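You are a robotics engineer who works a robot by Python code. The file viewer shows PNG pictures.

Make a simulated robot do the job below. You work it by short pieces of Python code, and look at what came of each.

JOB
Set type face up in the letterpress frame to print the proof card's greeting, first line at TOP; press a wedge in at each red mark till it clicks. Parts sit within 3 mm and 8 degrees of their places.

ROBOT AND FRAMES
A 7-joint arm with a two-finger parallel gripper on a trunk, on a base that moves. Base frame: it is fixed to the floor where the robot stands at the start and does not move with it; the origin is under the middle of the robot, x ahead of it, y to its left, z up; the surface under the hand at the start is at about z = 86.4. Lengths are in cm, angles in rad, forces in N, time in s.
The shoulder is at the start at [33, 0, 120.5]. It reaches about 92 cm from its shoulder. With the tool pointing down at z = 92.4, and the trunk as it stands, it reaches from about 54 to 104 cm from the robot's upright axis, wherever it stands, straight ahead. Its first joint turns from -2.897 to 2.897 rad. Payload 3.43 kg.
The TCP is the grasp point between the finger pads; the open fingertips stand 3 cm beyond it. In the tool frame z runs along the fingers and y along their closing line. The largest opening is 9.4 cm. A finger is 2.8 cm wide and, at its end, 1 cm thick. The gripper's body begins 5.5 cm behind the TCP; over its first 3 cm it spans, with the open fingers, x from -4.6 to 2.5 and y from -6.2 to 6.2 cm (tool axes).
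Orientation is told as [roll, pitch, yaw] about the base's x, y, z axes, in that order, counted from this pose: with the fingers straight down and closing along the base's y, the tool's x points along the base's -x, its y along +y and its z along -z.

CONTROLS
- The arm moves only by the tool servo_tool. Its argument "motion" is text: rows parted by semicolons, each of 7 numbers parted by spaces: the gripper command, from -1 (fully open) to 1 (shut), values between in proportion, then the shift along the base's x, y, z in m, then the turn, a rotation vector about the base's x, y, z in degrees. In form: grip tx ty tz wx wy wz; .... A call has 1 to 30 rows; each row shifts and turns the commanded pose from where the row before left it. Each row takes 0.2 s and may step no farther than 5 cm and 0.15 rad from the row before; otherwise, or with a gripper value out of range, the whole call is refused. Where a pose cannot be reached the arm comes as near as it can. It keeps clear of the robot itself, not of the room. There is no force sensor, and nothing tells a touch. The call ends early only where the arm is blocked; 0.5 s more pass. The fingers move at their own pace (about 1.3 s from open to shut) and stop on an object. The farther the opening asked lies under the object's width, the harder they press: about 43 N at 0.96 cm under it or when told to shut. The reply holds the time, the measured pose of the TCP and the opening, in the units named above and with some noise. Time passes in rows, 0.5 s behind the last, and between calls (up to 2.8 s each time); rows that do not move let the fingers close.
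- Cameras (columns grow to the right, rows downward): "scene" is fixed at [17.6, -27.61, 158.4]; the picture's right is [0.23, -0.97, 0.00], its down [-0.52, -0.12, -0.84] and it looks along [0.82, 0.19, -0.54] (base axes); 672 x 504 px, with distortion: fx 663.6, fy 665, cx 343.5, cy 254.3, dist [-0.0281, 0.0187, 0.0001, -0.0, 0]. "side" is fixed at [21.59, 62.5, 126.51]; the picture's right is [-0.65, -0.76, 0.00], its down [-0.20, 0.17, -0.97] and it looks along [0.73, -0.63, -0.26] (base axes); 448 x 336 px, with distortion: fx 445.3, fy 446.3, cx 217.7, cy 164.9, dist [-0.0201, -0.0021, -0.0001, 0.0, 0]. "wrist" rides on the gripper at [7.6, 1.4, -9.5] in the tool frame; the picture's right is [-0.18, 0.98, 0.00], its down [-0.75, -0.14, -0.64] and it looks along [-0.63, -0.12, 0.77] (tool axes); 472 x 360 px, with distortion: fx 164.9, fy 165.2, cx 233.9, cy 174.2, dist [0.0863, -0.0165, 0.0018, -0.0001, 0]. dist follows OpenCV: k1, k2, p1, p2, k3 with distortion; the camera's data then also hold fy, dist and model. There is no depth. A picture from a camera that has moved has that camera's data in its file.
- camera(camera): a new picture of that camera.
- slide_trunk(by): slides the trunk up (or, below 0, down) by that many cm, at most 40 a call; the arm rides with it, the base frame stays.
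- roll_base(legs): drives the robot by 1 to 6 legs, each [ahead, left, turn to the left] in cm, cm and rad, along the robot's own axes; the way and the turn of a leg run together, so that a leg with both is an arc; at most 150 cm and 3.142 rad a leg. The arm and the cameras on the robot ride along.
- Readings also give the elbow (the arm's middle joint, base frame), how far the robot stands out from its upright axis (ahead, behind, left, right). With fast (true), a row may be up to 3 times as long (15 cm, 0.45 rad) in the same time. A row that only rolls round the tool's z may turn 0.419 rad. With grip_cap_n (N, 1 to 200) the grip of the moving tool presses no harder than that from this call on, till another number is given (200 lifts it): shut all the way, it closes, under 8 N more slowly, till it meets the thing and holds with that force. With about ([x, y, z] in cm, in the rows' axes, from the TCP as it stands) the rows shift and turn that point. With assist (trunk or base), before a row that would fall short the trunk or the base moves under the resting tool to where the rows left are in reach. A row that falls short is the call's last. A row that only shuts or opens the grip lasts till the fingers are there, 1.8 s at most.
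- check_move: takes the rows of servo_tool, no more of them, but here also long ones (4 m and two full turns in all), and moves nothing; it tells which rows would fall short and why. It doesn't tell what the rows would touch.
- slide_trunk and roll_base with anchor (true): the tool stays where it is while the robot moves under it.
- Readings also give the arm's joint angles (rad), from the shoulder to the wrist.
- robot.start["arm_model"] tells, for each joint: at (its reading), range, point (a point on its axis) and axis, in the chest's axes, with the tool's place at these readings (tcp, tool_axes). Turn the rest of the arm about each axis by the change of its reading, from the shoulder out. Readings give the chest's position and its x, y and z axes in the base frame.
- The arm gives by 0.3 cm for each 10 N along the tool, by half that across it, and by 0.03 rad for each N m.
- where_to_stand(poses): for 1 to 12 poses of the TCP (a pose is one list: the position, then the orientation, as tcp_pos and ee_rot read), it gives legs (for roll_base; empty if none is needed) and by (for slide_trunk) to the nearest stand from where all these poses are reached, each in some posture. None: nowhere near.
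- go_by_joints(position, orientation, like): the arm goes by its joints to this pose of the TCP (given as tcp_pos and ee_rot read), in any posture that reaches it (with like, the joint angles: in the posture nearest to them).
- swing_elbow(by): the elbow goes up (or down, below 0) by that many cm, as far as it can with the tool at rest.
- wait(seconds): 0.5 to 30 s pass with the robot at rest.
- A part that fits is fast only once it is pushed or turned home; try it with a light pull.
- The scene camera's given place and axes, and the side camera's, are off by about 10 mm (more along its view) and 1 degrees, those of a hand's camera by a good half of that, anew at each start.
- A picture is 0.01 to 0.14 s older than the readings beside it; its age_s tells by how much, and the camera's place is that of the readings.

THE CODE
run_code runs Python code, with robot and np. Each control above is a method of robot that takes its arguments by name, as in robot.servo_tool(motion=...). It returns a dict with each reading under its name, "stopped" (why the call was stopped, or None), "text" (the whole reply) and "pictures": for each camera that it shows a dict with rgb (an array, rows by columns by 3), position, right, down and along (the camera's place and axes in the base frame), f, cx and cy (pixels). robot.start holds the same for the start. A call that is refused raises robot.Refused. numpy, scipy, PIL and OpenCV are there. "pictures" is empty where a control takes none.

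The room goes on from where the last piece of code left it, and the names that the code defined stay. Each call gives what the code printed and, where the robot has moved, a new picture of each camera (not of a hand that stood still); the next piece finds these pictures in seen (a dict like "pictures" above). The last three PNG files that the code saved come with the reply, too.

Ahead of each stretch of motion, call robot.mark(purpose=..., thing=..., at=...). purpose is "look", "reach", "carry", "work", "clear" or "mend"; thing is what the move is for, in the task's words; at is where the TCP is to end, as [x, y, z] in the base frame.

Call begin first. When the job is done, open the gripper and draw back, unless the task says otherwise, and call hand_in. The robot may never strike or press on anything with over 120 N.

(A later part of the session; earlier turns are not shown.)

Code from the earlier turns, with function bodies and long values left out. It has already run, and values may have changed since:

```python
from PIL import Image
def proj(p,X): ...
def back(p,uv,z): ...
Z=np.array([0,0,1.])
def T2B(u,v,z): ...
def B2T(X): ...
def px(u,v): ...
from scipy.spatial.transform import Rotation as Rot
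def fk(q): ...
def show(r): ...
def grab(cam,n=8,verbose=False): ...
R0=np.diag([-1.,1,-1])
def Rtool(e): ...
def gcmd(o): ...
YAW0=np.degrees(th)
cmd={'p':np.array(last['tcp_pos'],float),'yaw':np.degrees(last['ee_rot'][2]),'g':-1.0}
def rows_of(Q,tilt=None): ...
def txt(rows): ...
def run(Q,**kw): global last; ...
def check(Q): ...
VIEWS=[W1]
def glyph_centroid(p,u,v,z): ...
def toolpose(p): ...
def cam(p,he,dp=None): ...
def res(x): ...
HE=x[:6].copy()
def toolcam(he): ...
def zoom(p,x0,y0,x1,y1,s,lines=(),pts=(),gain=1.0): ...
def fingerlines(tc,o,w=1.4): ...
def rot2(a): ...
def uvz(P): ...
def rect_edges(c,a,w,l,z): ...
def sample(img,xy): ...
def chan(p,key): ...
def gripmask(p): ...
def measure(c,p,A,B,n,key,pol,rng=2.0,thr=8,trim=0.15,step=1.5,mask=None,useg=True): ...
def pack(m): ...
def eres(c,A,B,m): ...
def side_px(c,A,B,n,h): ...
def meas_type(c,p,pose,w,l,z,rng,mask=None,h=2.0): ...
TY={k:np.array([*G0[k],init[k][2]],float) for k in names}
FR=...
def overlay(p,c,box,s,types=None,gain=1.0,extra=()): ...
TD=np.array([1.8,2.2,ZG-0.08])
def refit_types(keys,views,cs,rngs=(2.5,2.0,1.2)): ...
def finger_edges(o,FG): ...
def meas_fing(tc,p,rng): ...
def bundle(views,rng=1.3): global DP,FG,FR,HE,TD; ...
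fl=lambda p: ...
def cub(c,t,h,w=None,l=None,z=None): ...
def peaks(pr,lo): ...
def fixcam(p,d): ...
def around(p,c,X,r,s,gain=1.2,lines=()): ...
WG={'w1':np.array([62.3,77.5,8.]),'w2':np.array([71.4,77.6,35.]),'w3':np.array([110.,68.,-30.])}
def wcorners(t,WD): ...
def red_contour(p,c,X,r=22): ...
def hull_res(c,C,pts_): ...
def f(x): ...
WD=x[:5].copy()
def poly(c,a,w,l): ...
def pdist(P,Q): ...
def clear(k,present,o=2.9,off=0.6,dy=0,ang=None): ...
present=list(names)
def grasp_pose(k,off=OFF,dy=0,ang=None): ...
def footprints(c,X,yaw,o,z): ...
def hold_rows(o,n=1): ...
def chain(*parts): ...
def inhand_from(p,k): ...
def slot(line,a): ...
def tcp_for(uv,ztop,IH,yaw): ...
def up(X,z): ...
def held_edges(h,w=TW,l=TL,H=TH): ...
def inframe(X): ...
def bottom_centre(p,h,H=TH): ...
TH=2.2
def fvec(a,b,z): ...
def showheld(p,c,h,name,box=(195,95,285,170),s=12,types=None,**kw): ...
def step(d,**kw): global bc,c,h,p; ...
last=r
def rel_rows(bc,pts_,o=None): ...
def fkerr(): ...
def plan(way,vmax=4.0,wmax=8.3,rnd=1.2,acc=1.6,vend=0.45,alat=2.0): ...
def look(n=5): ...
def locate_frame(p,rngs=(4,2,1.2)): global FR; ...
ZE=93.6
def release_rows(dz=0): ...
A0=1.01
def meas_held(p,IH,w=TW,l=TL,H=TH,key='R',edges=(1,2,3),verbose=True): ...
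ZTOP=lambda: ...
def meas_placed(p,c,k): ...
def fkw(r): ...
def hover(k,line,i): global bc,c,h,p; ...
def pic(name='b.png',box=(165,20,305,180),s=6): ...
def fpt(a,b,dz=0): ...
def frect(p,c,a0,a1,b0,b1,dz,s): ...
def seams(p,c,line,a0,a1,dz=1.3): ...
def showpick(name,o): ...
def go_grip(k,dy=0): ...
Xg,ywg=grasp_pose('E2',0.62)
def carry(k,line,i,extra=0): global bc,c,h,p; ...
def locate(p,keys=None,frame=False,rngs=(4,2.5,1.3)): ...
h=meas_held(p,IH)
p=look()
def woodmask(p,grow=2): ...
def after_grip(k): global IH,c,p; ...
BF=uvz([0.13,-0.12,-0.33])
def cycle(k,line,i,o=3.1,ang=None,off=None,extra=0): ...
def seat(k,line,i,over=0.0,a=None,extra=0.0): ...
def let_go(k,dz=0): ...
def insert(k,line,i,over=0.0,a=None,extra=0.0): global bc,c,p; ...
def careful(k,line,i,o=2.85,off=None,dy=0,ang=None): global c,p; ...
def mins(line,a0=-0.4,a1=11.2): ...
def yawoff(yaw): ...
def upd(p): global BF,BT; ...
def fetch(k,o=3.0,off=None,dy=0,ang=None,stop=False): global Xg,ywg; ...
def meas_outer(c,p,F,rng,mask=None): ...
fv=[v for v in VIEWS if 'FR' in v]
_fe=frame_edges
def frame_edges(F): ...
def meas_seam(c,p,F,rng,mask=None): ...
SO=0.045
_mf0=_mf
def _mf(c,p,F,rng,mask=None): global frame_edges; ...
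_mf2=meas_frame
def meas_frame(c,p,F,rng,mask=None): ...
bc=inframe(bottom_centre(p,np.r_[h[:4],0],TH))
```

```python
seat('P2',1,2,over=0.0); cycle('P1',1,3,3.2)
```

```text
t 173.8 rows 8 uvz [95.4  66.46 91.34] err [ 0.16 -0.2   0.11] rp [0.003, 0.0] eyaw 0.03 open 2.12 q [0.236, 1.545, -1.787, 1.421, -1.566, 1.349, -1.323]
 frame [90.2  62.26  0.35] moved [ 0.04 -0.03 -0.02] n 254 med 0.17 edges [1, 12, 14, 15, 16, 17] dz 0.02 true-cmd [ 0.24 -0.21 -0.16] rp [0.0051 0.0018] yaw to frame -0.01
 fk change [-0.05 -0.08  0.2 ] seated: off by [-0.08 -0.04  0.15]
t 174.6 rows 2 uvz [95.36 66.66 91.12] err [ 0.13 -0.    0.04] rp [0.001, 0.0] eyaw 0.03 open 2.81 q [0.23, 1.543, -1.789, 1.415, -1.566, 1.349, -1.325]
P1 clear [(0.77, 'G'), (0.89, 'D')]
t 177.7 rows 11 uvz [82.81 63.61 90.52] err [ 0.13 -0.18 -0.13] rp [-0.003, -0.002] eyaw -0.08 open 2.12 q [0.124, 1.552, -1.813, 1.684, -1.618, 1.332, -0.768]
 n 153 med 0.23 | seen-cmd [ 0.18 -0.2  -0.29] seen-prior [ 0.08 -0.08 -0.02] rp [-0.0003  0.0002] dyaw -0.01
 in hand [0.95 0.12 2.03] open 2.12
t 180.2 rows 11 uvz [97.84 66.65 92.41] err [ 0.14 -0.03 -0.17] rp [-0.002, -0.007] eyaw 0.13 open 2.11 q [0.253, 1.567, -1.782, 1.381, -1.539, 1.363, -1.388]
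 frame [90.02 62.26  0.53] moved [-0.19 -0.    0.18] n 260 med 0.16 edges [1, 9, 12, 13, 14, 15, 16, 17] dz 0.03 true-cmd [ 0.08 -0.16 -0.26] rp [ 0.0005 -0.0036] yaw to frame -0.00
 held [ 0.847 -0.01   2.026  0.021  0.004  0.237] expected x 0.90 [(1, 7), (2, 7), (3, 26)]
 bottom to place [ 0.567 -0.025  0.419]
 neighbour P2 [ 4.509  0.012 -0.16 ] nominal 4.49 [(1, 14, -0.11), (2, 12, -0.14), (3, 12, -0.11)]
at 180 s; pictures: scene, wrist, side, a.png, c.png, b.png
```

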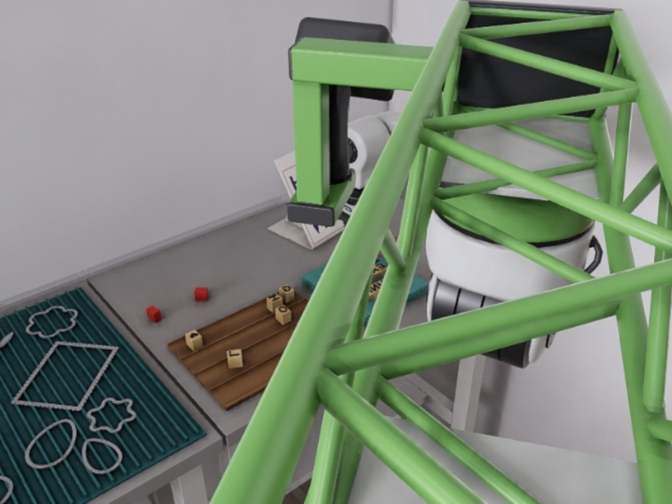

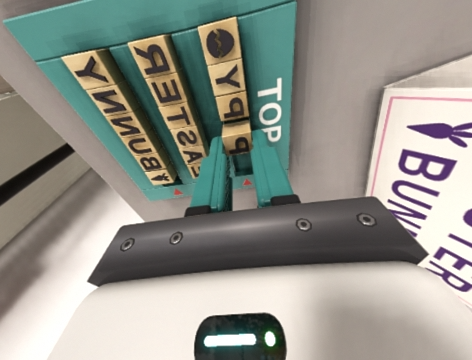

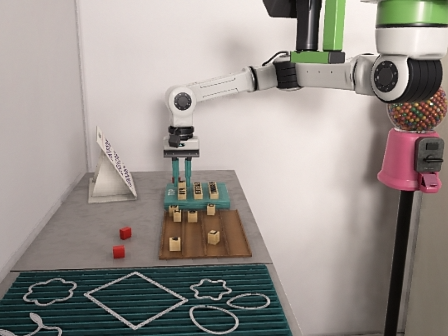

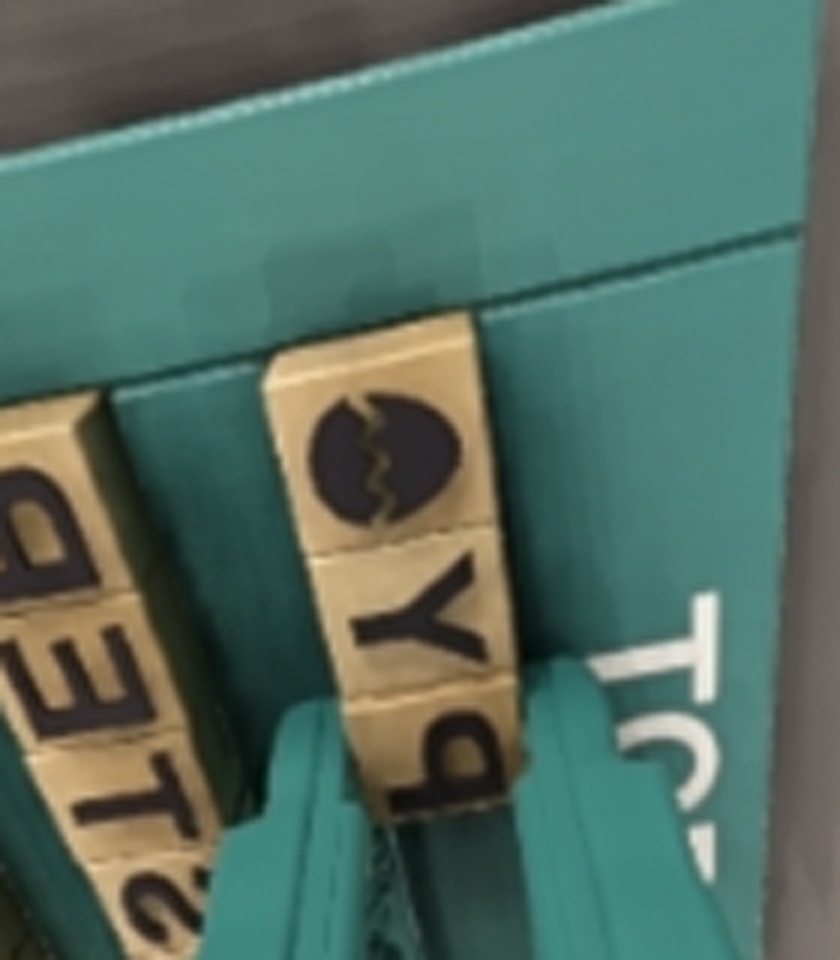

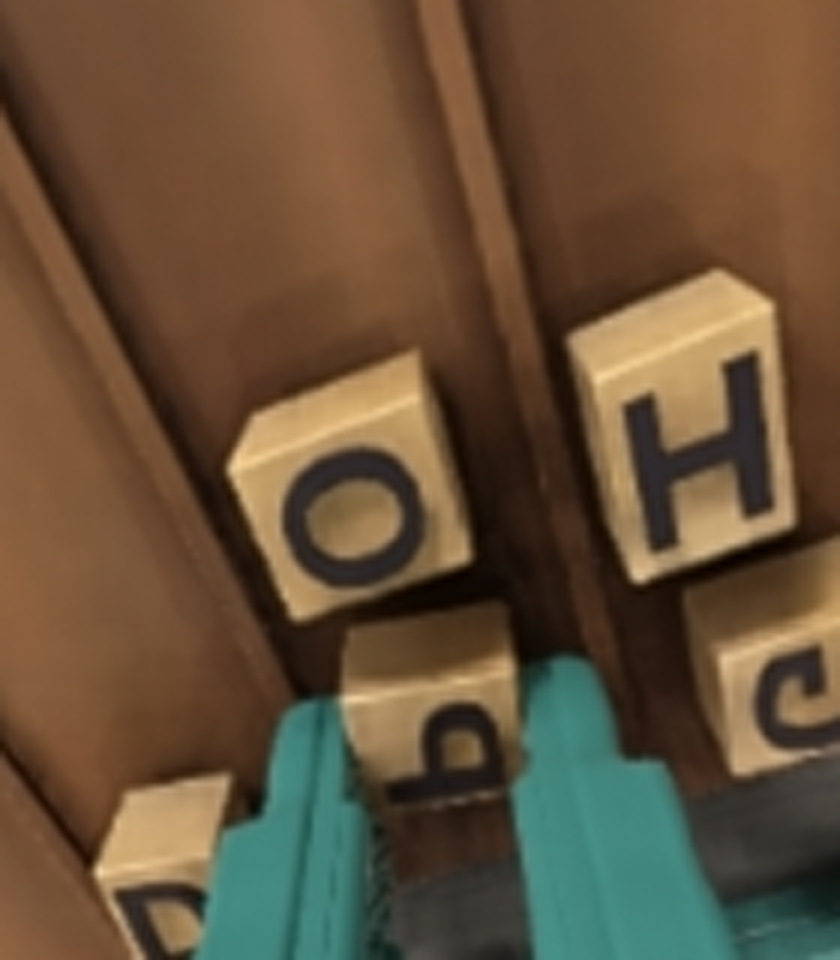

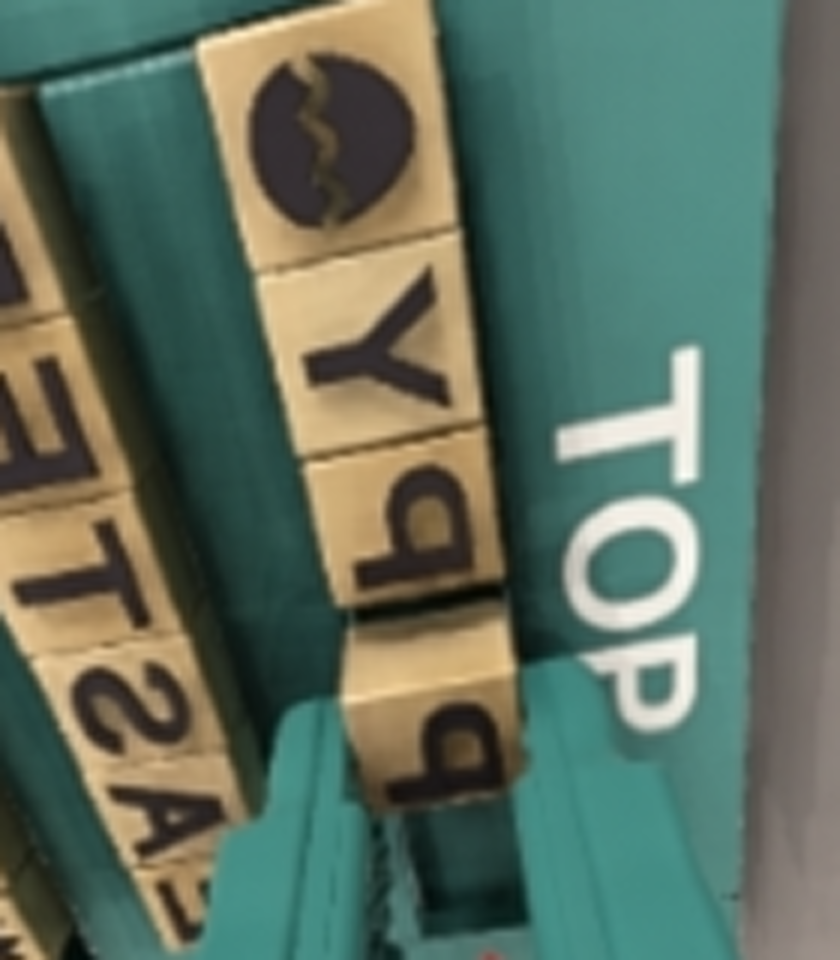

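```python
seat('P1',1,3,over=0.0,extra=0.02); careful('O',1,4,dy=-0.02); print(mins(1),mins(2))
```

```text
t 182.1 rows 8 uvz [97.17 66.63 91.13] err [ 0.04 -0.07 -0.07] rp [0.0, -0.007] eyaw 0.13 open 2.11 q [0.246, 1.55, -1.798, 1.386, -1.557, 1.344, -1.37]
 frame [90.11 62.26  0.47] moved [ 0.09  0.   -0.06] n 275 med 0.14 edges [1, 9, 12, 13, 14, 15, 16, 17] dz 0.05 true-cmd [ 0.12 -0.24 -0.24] rp [ 0.0028 -0.0035] yaw to frame -0.07
 fk change [ 0.04 -0.08  0.  ] seated: off by [-0.06 -0.07 -0.04]
t 182.8 rows 1 uvz [97.17 66.66 91.12] err [ 0.03 -0.04 -0.08] rp [-0.001, 0.0] eyaw 0.07 open 2.8 q [0.246, 1.546, -1.796, 1.381, -1.552, 1.346, -1.377]
t 185.2 rows 10 uvz [79.86 63.91 91.91] err [ 0.23  0.02 -0.23] rp [-0.006, 0.001] eyaw -0.12 open 2.8 q [0.07, 1.566, -1.787, 1.705, -1.602, 1.36, -0.838]
 n 57 med 0.31 | seen-cmd [ 0.23 -0.12 -0.31] seen-prior [ 0.08 -0.02  0.01] rp [-0.0042  0.0005] dyaw -0.05
 above by [0.15 0.01 1.45] opening 2.8
t 187.2 rows 4 uvz [79.66 63.84 90.65] err [ 0.19 -0.04 -0.08] rp [-0.002, -0.001] eyaw -0.18 open 2.1 q [0.063, 1.548, -1.805, 1.7, -1.625, 1.344, -0.829]
 n 40 med 0.17 | seen-cmd [ 0.18 -0.13 -0.23] seen-prior [ 0.07 -0.02  0.01] rp [-0.0011 -0.0013] dyaw -0.14
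 in hand [0.75 0.04 2.17] open 2.1
t 190.6 rows 12 uvz [99.4  66.57 92.5 ] err [ 0.11 -0.18 -0.18] rp [0.004, -0.003] eyaw -0.05 open 2.1 q [0.271, 1.562, -1.777, 1.351, -1.536, 1.365, -1.435]
 frame [90.1  62.24  0.32] moved [-0.01 -0.02 -0.15] n 216 med 0.10 edges [1, 9, 13, 14, 15] dz 0.06 true-cmd [ 0.21 -0.35 -0.37] rp [ 0.0027 -0.0001] yaw to frame 0.11
 held [ 0.62  -0.016  2.169 -0.288  0.     0.117] expected x 0.70 [(1, 7), (2, 7), (3, 26)]
 bottom to place [ 0.593 -0.114  0.273]
 neighbour P1 [ 6.237 -0.041  0.147] nominal 6.29 [(1, 14, -0.14), (2, 12, -0.19), (3, 12, -0.18)]
[1.77, 3.55, 5.35] [1.79, 3.56, 5.33, 7.12, 8.89]
at 191 s; pictures: scene, wrist, side, a.png, c.png, b.png
```

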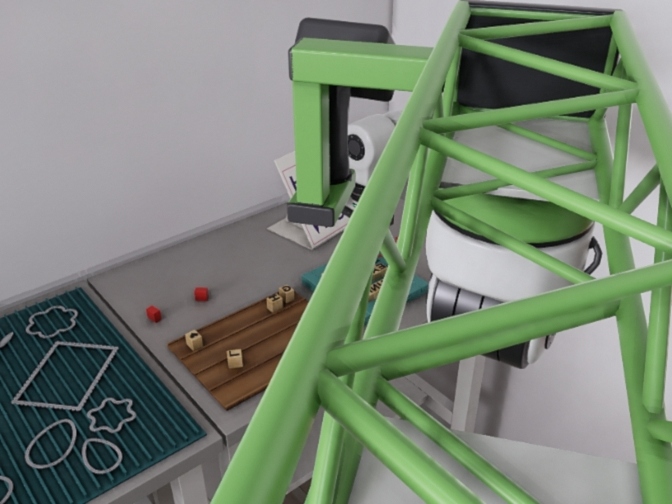

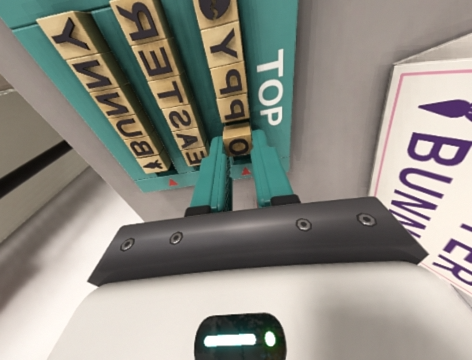

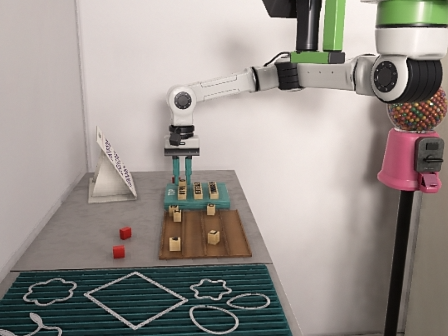

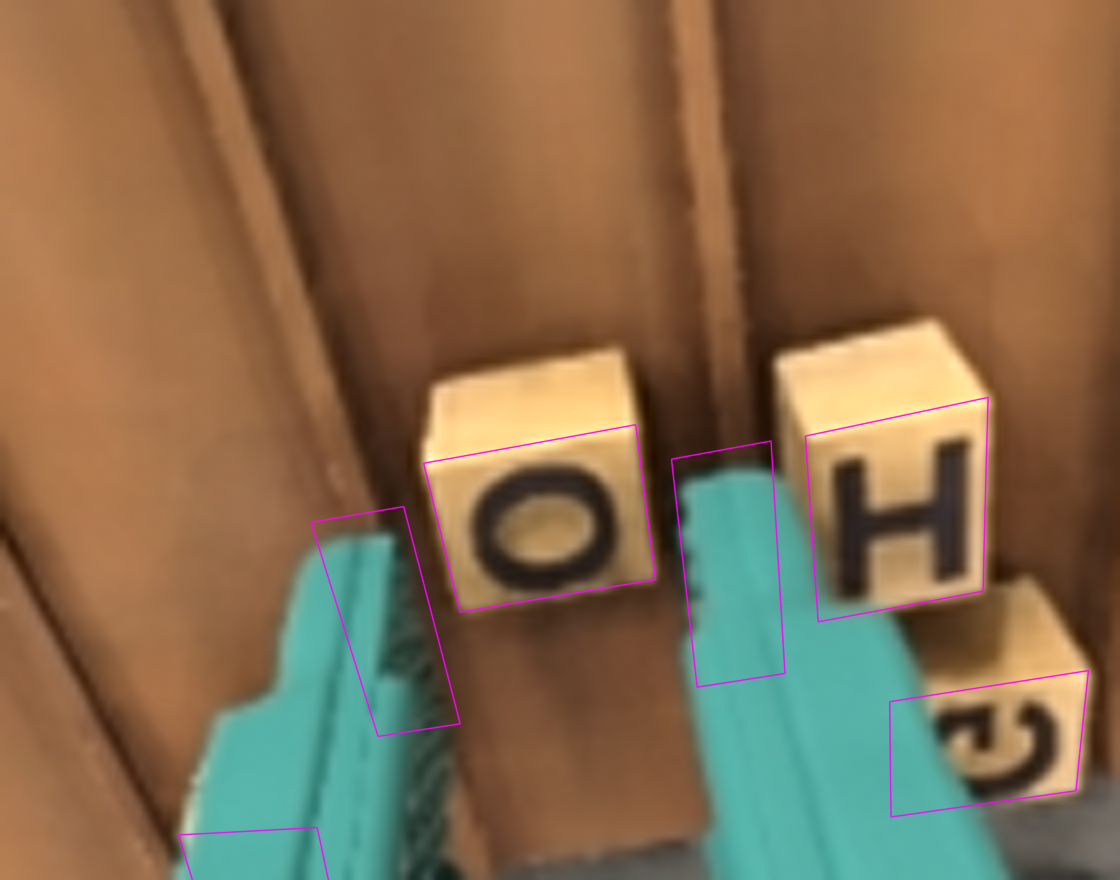

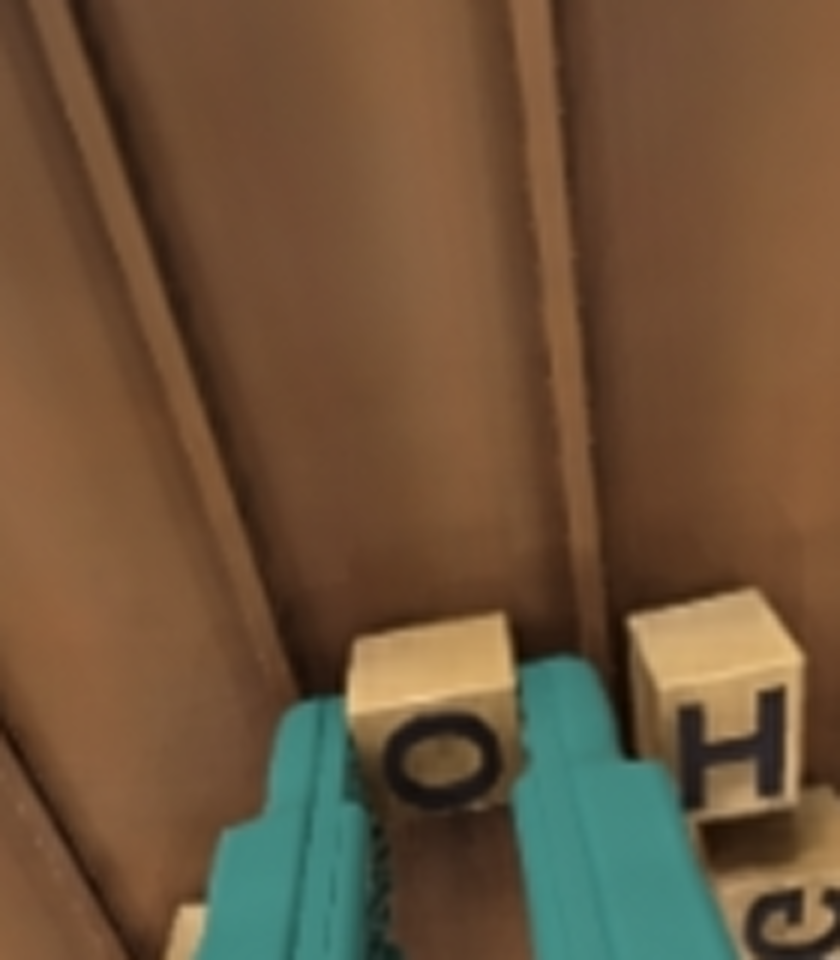

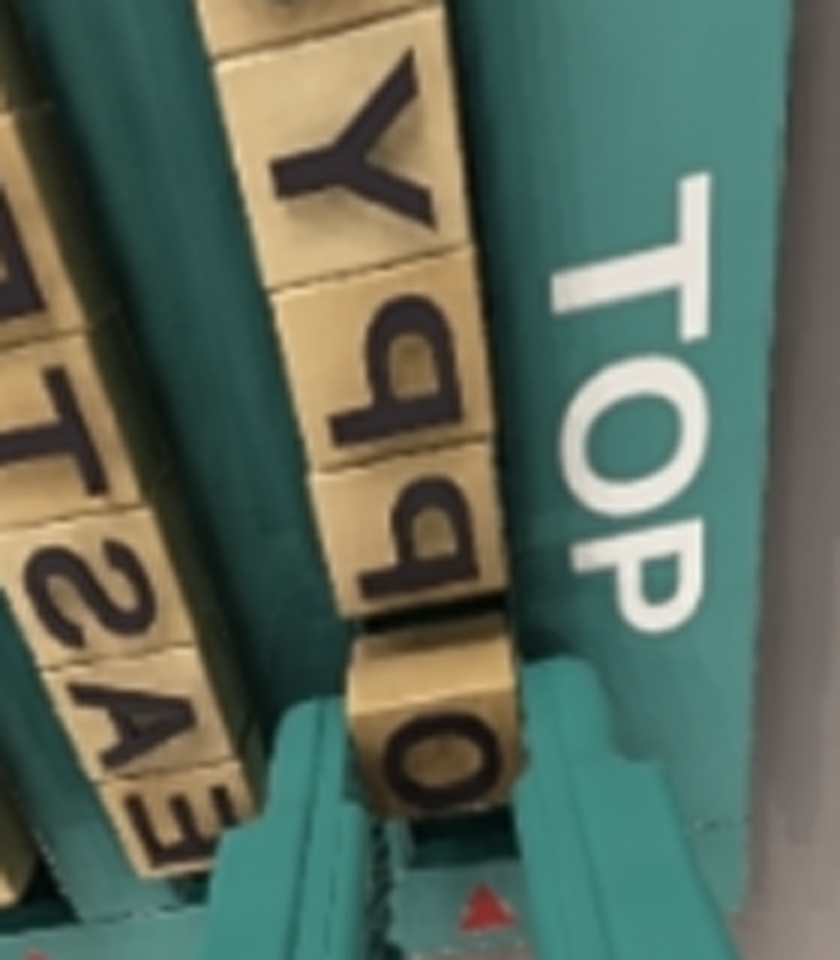

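```python
seat('O',1,4,over=0.03)
for off in(1.5,1.6,1.7,1.8): print(off,clear('H',present,2.8,off))
fetch('H',2.85,off=1.8,stop=True); p=look(); c=locate(p)
for j in('H','G'):
    t_=TY[j].copy(); refit_types([j],[p],[c],(1.5,1.2)); print(j,(TY[j]-t_).round(2))
print(B2T(p['true']-Xg).round(2))
Image.fromarray(overlay(p,c,(170,60,320,170),8,types={k:TY[k] for k in present},extra=footprints(c,p['true'],np.degrees(p['eul'][2]),last['opening'],TD[2]),gain=1.2)).save('b.png')
```

```text
t 192.6 rows 8 uvz [98.74 66.67 91.28] err [ 0.07 -0.18 -0.17] rp [0.0, -0.002] eyaw 0.01 open 2.1 q [0.257, 1.548, -1.789, 1.351, -1.548, 1.353, -1.419]
 frame [90.12 62.26  0.36] moved [0.02 0.01 0.05] n 209 med 0.10 edges [1, 9, 13, 14, 15] dz 0.03 true-cmd [ 0.1  -0.3  -0.25] rp [-0.001  -0.0007] yaw to frame 0.13
 fk change [-0.11  0.05  0.15] seated: off by [-0.15  0.01  0.06]
t 193.7 rows 2 uvz [98.66 66.8  91.34] err [-0.01 -0.06 -0.05] rp [0.0, -0.002] eyaw 0.01 open 2.81 q [0.253, 1.548, -1.789, 1.347, -1.548, 1.353, -1.417]
1.5 [(-0.05, 'G'), (3.73, 'G')]
1.6 [(0.05, 'G'), (3.73, 'G')]
1.7 [(0.15, 'G'), (3.73, 'G')]
1.8 [(0.25, 'G'), (3.73, 'G')]
t 197.3 rows 17 uvz [79.39 65.45 92.07] err [ 0.05 -0.13 -0.09] rp [0.002, -0.001] eyaw 0.03 open 2.81 q [0.03, 1.573, -1.794, 1.646, -1.587, 1.351, 0.688]
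 n 166 med 0.29 | seen-cmd [ 0.18 -0.06 -0.27] seen-prior [-0.04 -0.04  0.01] rp [ 0.0023 -0.0024] dyaw -0.10
H [ 0.01 -0.01 -0.66]
G [ 0.02 -0.01 -0.24]
[-0.11 -0.11  1.51]
at 197 s; pictures: scene, wrist, side, a.png, b.png
```

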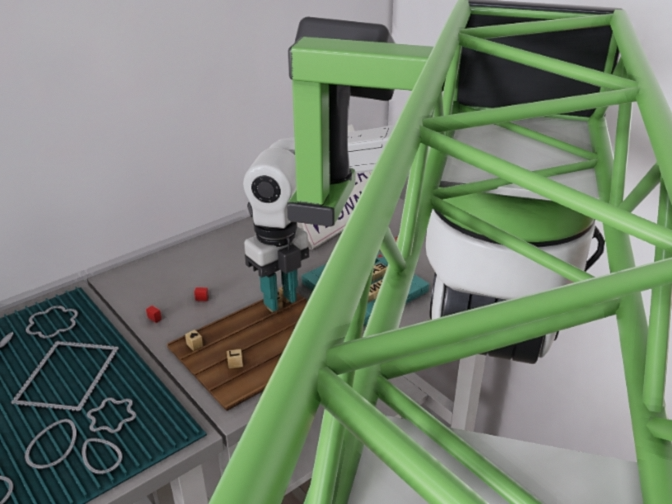

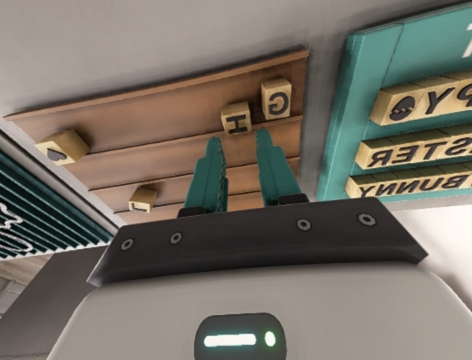

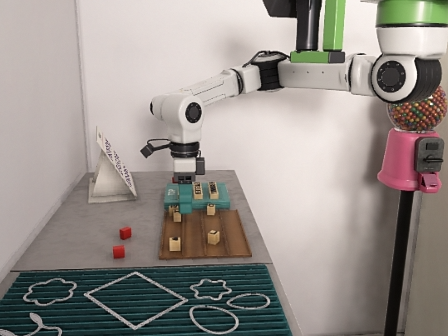

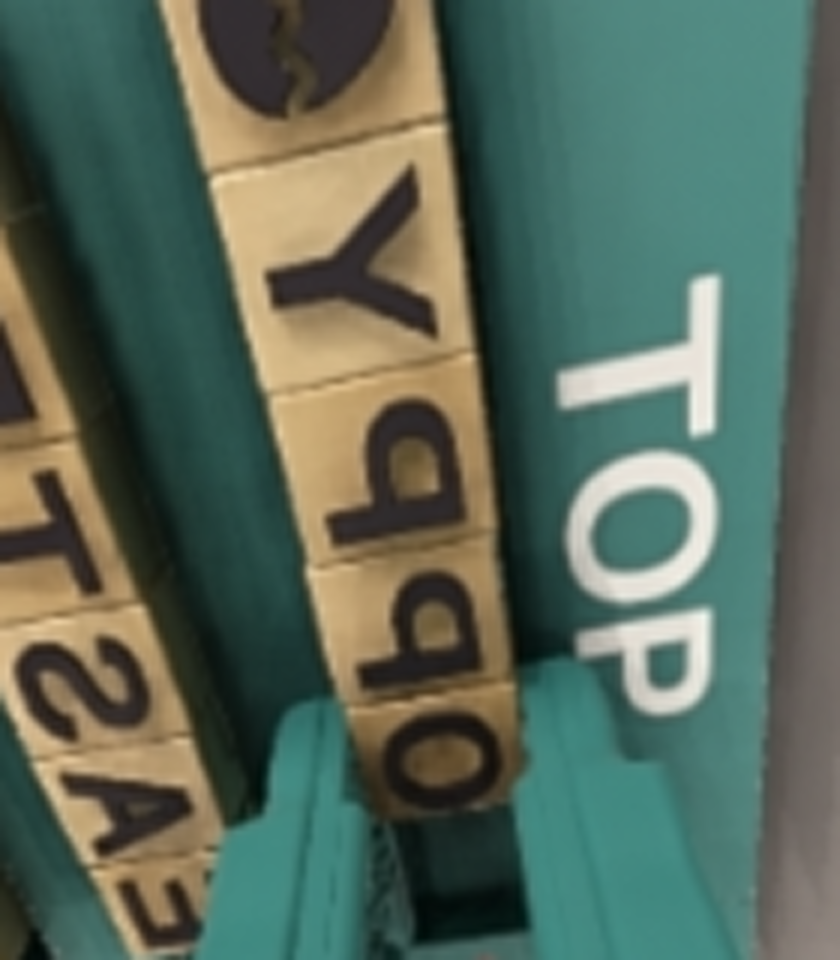

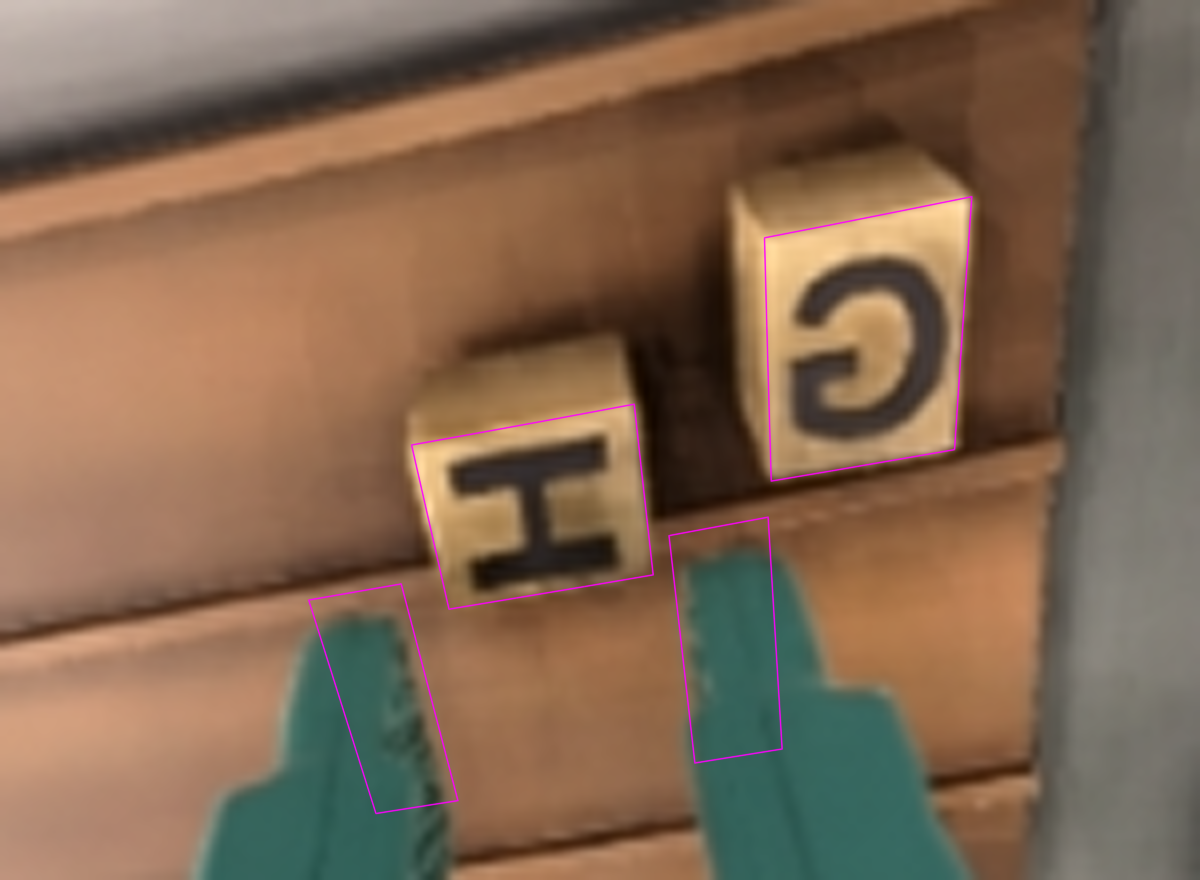

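```python
e=p['true']-cmd['p']
Xa,_=grasp_pose('H',1.75,-0.08); Xg,ywg=grasp_pose('H',1.55,-0.08)
run(chain(lambda:plan([(Xa-e+0.5*Z,None,None),(Xg-e,None,None)],acc=1.0,rnd=0.3),lambda:hold_rows(1.5))); after_grip('H'); upd(p); pic('c.png',box=(165,50,325,180))
carry('H',1,5); upd(p); pic(); print(mins(1),mins(2))
```

```text
t 199.0 rows 5 uvz [79.45 65.86 90.46] err [ 0.09 -0.07 -0.19] rp [0.003, -0.004] eyaw 0.09 open 2.11 q [0.017, 1.548, -1.813, 1.62, -1.604, 1.333, 0.675]
 n 110 med 0.53 | seen-cmd [ 0.24 -0.04 -0.38] seen-prior [ 0.18 -0.01  0.01] rp [ 0.0017 -0.0033] dyaw 0.07
 in hand [1.54 0.03 1.93] open 2.11
t 202.9 rows 18 uvz [102.02  66.74  92.25] err [ 0.12 -0.09 -0.28] rp [0.001, -0.007] eyaw -0.00 open 2.06 q [0.278, 1.553, -1.773, 1.281, -1.536, 1.372, -1.506]
 frame [90.18 62.3   0.24] moved [ 0.06  0.04 -0.12] n 211 med 0.11 edges [5, 9, 13, 14, 15] dz -0.01 true-cmd [ 0.23 -0.23 -0.39] rp [ 0.     -0.0048] yaw to frame -0.00
 held [ 1.488  0.004  1.924 -0.059  0.002  0.209] expected x 1.49 [(1, 7), (2, 7), (3, 27)]
 bottom to place [0.488 0.049 0.338]
 neighbour O [ 8.031e+00 -4.000e-03 -6.500e-02] nominal 8.09 [(1, 14, -0.17), (2, 13, -0.22), (3, 13, -0.22)]
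[3.55, 5.34, 7.12] [3.56, 5.33, 7.11, 8.91]
at 203 s; pictures: scene, wrist, side, c.png, b.png
```

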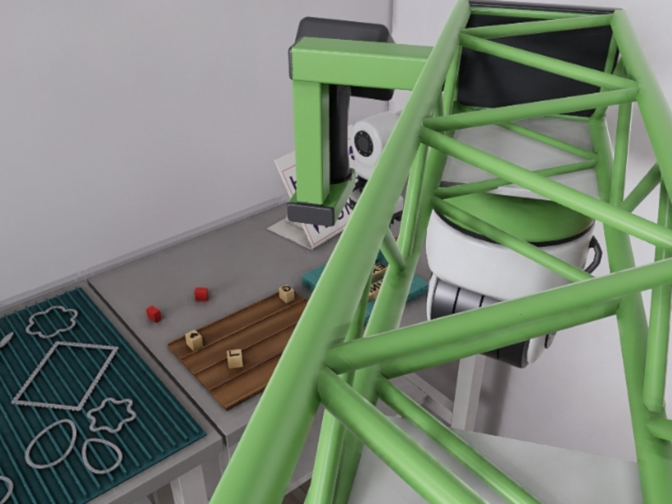

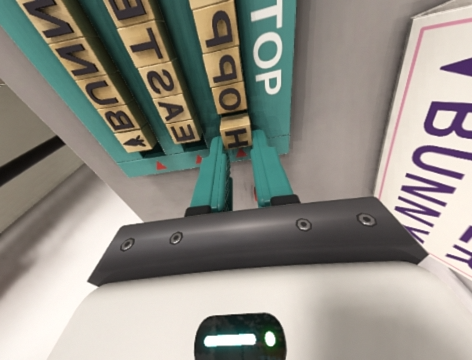

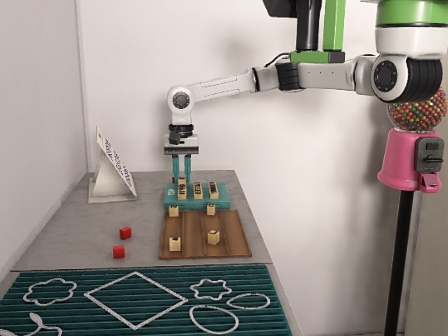

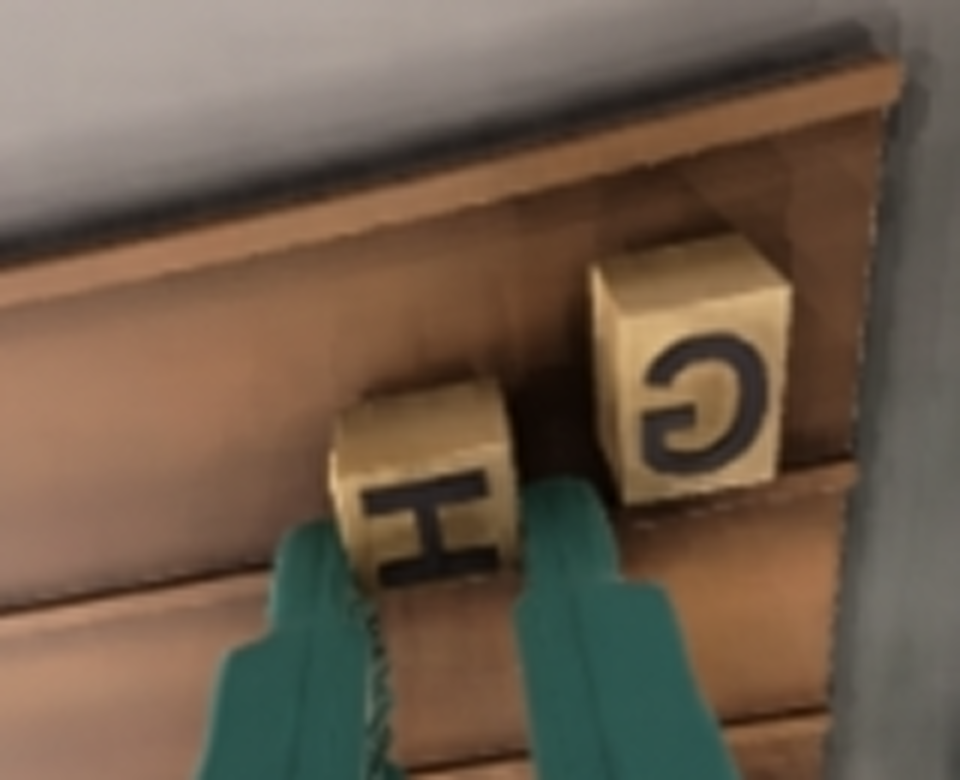

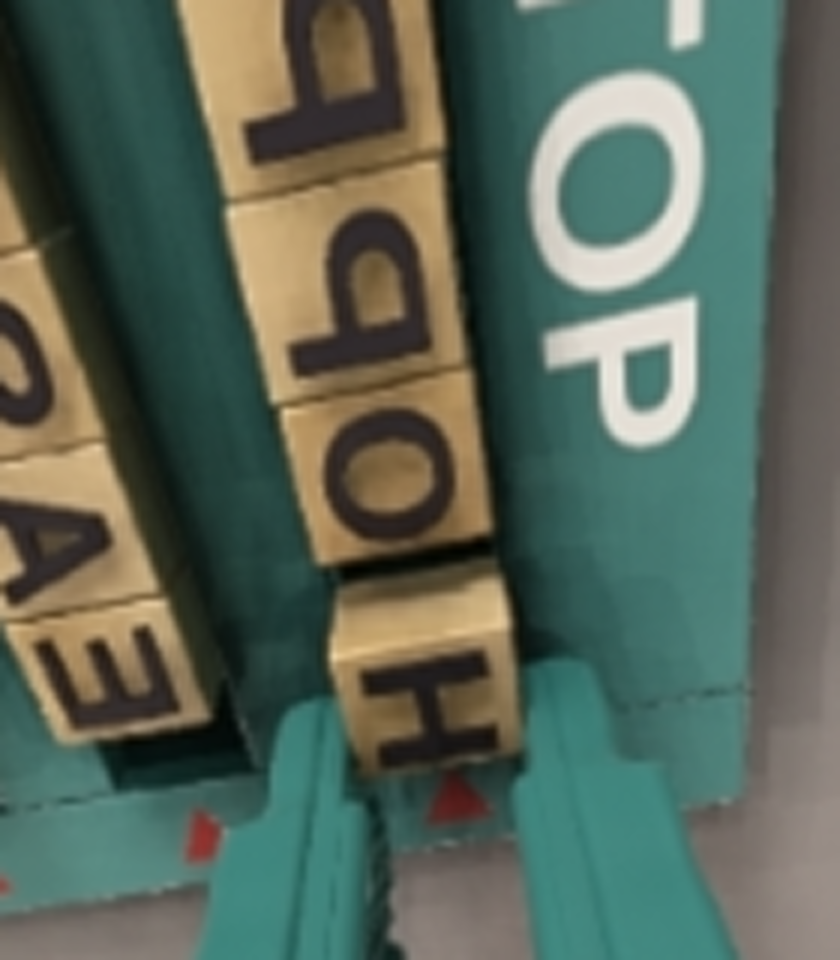

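```python
seat('H',1,5,over=0.05)
p=look(); c=locate_frame(p); print(mins(1),mins(2),mins(3)); print(meas_placed(p,c,'H'),meas_placed(p,c,'E2'),meas_placed(p,c,'carrot'))
Image.fromarray(frect(p,c,3,15,-7,7,1.3,80)).save('b.png')
# wedge 3, from the pictures taken while setting line 3
cand=[]
for pp in [v for v in VIEWS if 'FR' in v]:
    cc=cam(pp,HE,pp['dp']); q=proj(cc,wcorners(WG['w3'],WD))
    if q.min()>3 and q[:,0].max()<468 and q[:,1].max()<355 and not gripmask(pp)[q[:,1].astype(int),q[:,0].astype(int)].any(): cand.append((pp,cc))
print(len(cand))
Image.fromarray(np.hstack([around(pp,cc,uvz([*WG['w3'][:2],86.5]),24,9,lines=[proj(cc,wcorners(WG['w3'],WD))[[0,1,3,2,0,4,5,1]]]) for pp,cc in cand[-3:]])).save('c.png')
```

```text
t 204.7 rows 8 uvz [101.34  66.68  91.12] err [-0.03 -0.09 -0.11] rp [0.001, -0.007] eyaw -0.00 open 2.06 q [0.274, 1.538, -1.785, 1.29, -1.55, 1.356, -1.491]
 frame [90.19 62.27  0.3 ] moved [ 0.01 -0.03  0.06] n 216 med 0.14 edges [1, 5, 9, 13, 14, 15] dz -0.02 true-cmd [ 0.2  -0.26 -0.28] rp [ 0.0002 -0.0051] yaw to frame -0.06
 fk change [-0.03 -0.03  0.13] seated: off by [-0.08 -0.01  0.05]
t 205.6 rows 2 uvz [101.34  66.68  91.11] err [-0.03 -0.09 -0.07] rp [0.001, -0.003] eyaw -0.23 open 2.91 q [0.274, 1.536, -1.785, 1.288, -1.548, 1.356, -1.492]
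 frame [90.15 62.26  0.32] moved [-0.04 -0.01  0.02] n 210 med 0.11 edges [1, 9, 13, 14, 15] dz 0.04 true-cmd [ 0.18 -0.27 -0.24] rp [-0.     -0.0026] yaw to frame -0.13
[3.58, 5.35, 7.12, 8.91] [3.58, 5.34, 7.13, 8.92] [1.83, 3.59, 5.37, 7.16, 8.98, 10.02]
(array([ 9.85475716, -0.02135938,  0.88641155]), [(1, 14, -0.16), (2, 5, -0.22), (3, 11, -0.19)]) (array([ 9.83205039,  0.01557595, -0.23651506]), [(1, 7, -0.17), (2, 11, -0.01), (3, 11, -0.0)]) (array([ 9.92102085, -0.03596803, -0.29236513]), [(1, 13, -0.15), (2, 11, 0.04), (3, 11, 0.01)])
0
Traceback (most recent call last):
  File "code64", line 11, in <module>
    Image.fromarray(np.hstack([around(pp,cc,uvz([*WG['w3'][:2],86.5]),24,9,lines=[proj(cc,wcorners(WG['w3'],WD))[[0,1,3,2,0,4,5,1]]]) for pp,cc in cand[-3:]])).save('c.png')
                    ~~~~~~~~~^^^^^^^^^^^^^^^^^^^^^^^^^^^^^^^^^^^^^^^^^^^^^^^^^^^^^^^^^^^^^^^^^^^^^^^^^^^^^^^^^^^^^^^^^^^^^^^^^^^^^^^^^^^^^^^^^^^^^^^^^^^^^^^^^
ValueError: need at least one array to concatenate
at 206 s; pictures: scene, wrist, side, a.png, b.png
```

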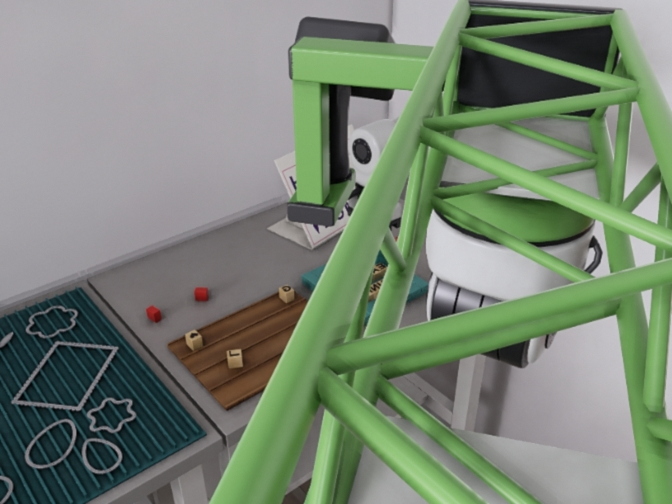

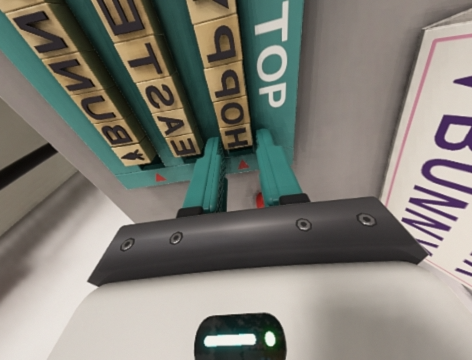

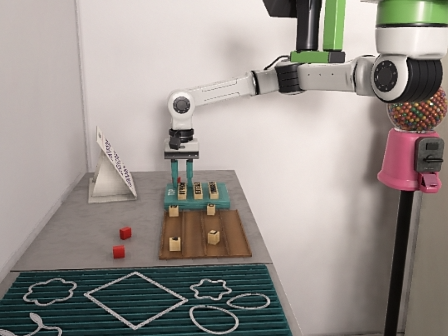

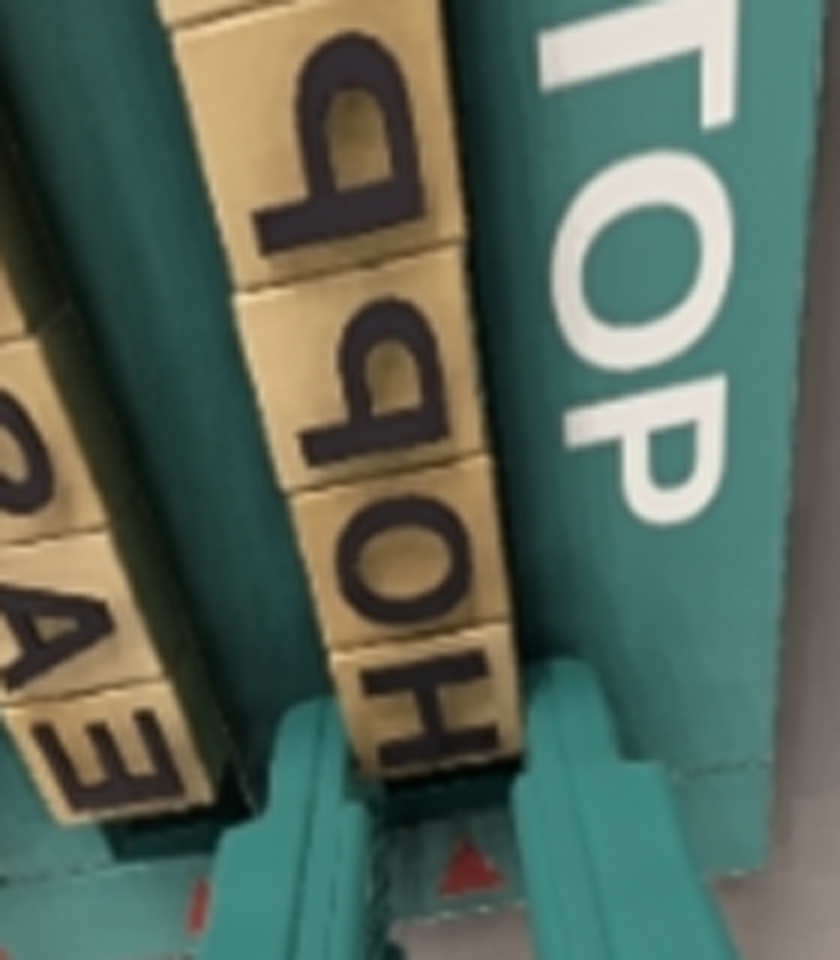

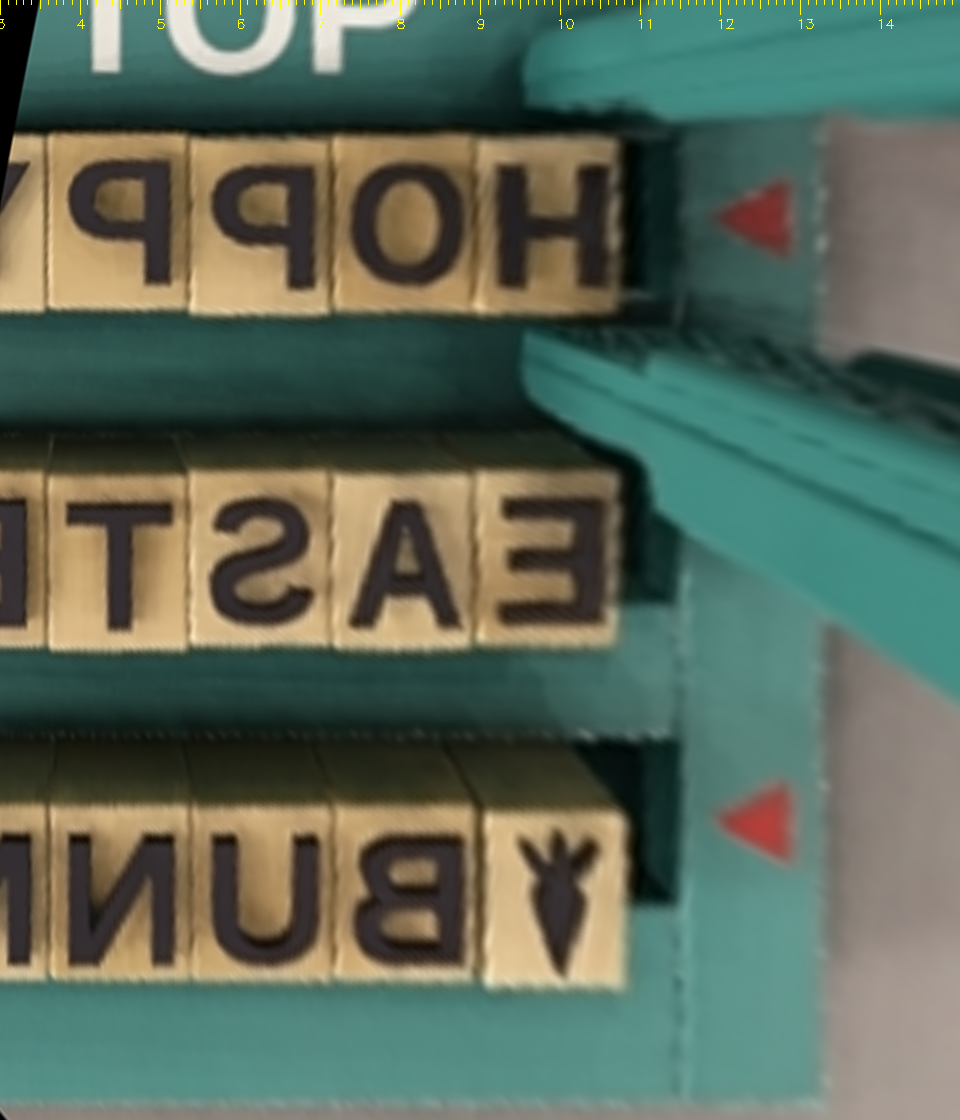

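```python
WOFF=0.9; WDP=0.95; WZ=87.65
def wedge_pose(k,off=WOFF,ang=None):
    t=WG[k]; a=t[2] if ang is None else ang
    return uvz([*(t[:2]+rot2(a)@[off,0]),WZ-WDP+3]),YAW0+a
def to_wedge(k,ang=None,B=None,zt=None):
    global Xg,ywg,p,c
    Xg,ywg=wedge_pose(k,ang=ang); X=Xg-B-yawoff(ywg)
    robot.mark(purpose='reach',thing='wedge',at=Xg.round(1).tolist())
    Q=plan([(up(cmd['p'],ZE+0.5),None,None),(up(X,ZE+0.3),ywg,3.6),(X+1.9*Z,ywg,3.6)]); t_=robot.check_move(motion=txt(rows_of(Q if len(Q)<=30 else Q[::-2][::-1])))['text']
    if 'every row' not in t_: print(t_); raise RuntimeError('reach')
    run(Q); p=look(); c=fkcam(p)
def fkcam(p):
    c0,Rt0=toolpose(p); Xf,Rf=p['fk']; dp=np.r_[Xf+uvz([0.11,-0.1,-0.17])+Rf@[0.12,0,0]-c0,Rot.from_matrix(Rf@Rt0.T).as_rotvec()*0.5]
    p['dp']=dp; p['true']=c0+dp[:3]; p['Rt']=Rot.from_rotvec(dp[3:]).as_matrix()@Rt0; p['eul']=Rot.from_matrix(p['Rt']@R0).as_euler('xyz'); return cam(p,HE,dp)
to_wedge('w3',B=BF)
def wlines(c,t,WD): q=proj(c,wcorners(t,WD)); return [q[[0,1,3,2,0,4,5,1]],q[[5,7,3]],q[[4,6,2]]]
Image.fromarray(zoom(p,205,90,275,160,14,wlines(c,WG['w3'],WD))).save('a.png')
Image.fromarray(zoom(p,205,90,275,160,14,gain=1.3)).save('b.png')
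```

```text
t 208.0 rows 10 uvz [111.64  68.03  91.79] err [ 0.11 -0.19 -0.13] rp [0.0, 0.001] eyaw 0.11 open 3.56 q [0.234, 1.522, -1.77, 0.913, -1.487, 1.384, -1.316]
at 208 s; pictures: scene, wrist, side, a.png, b.png
```

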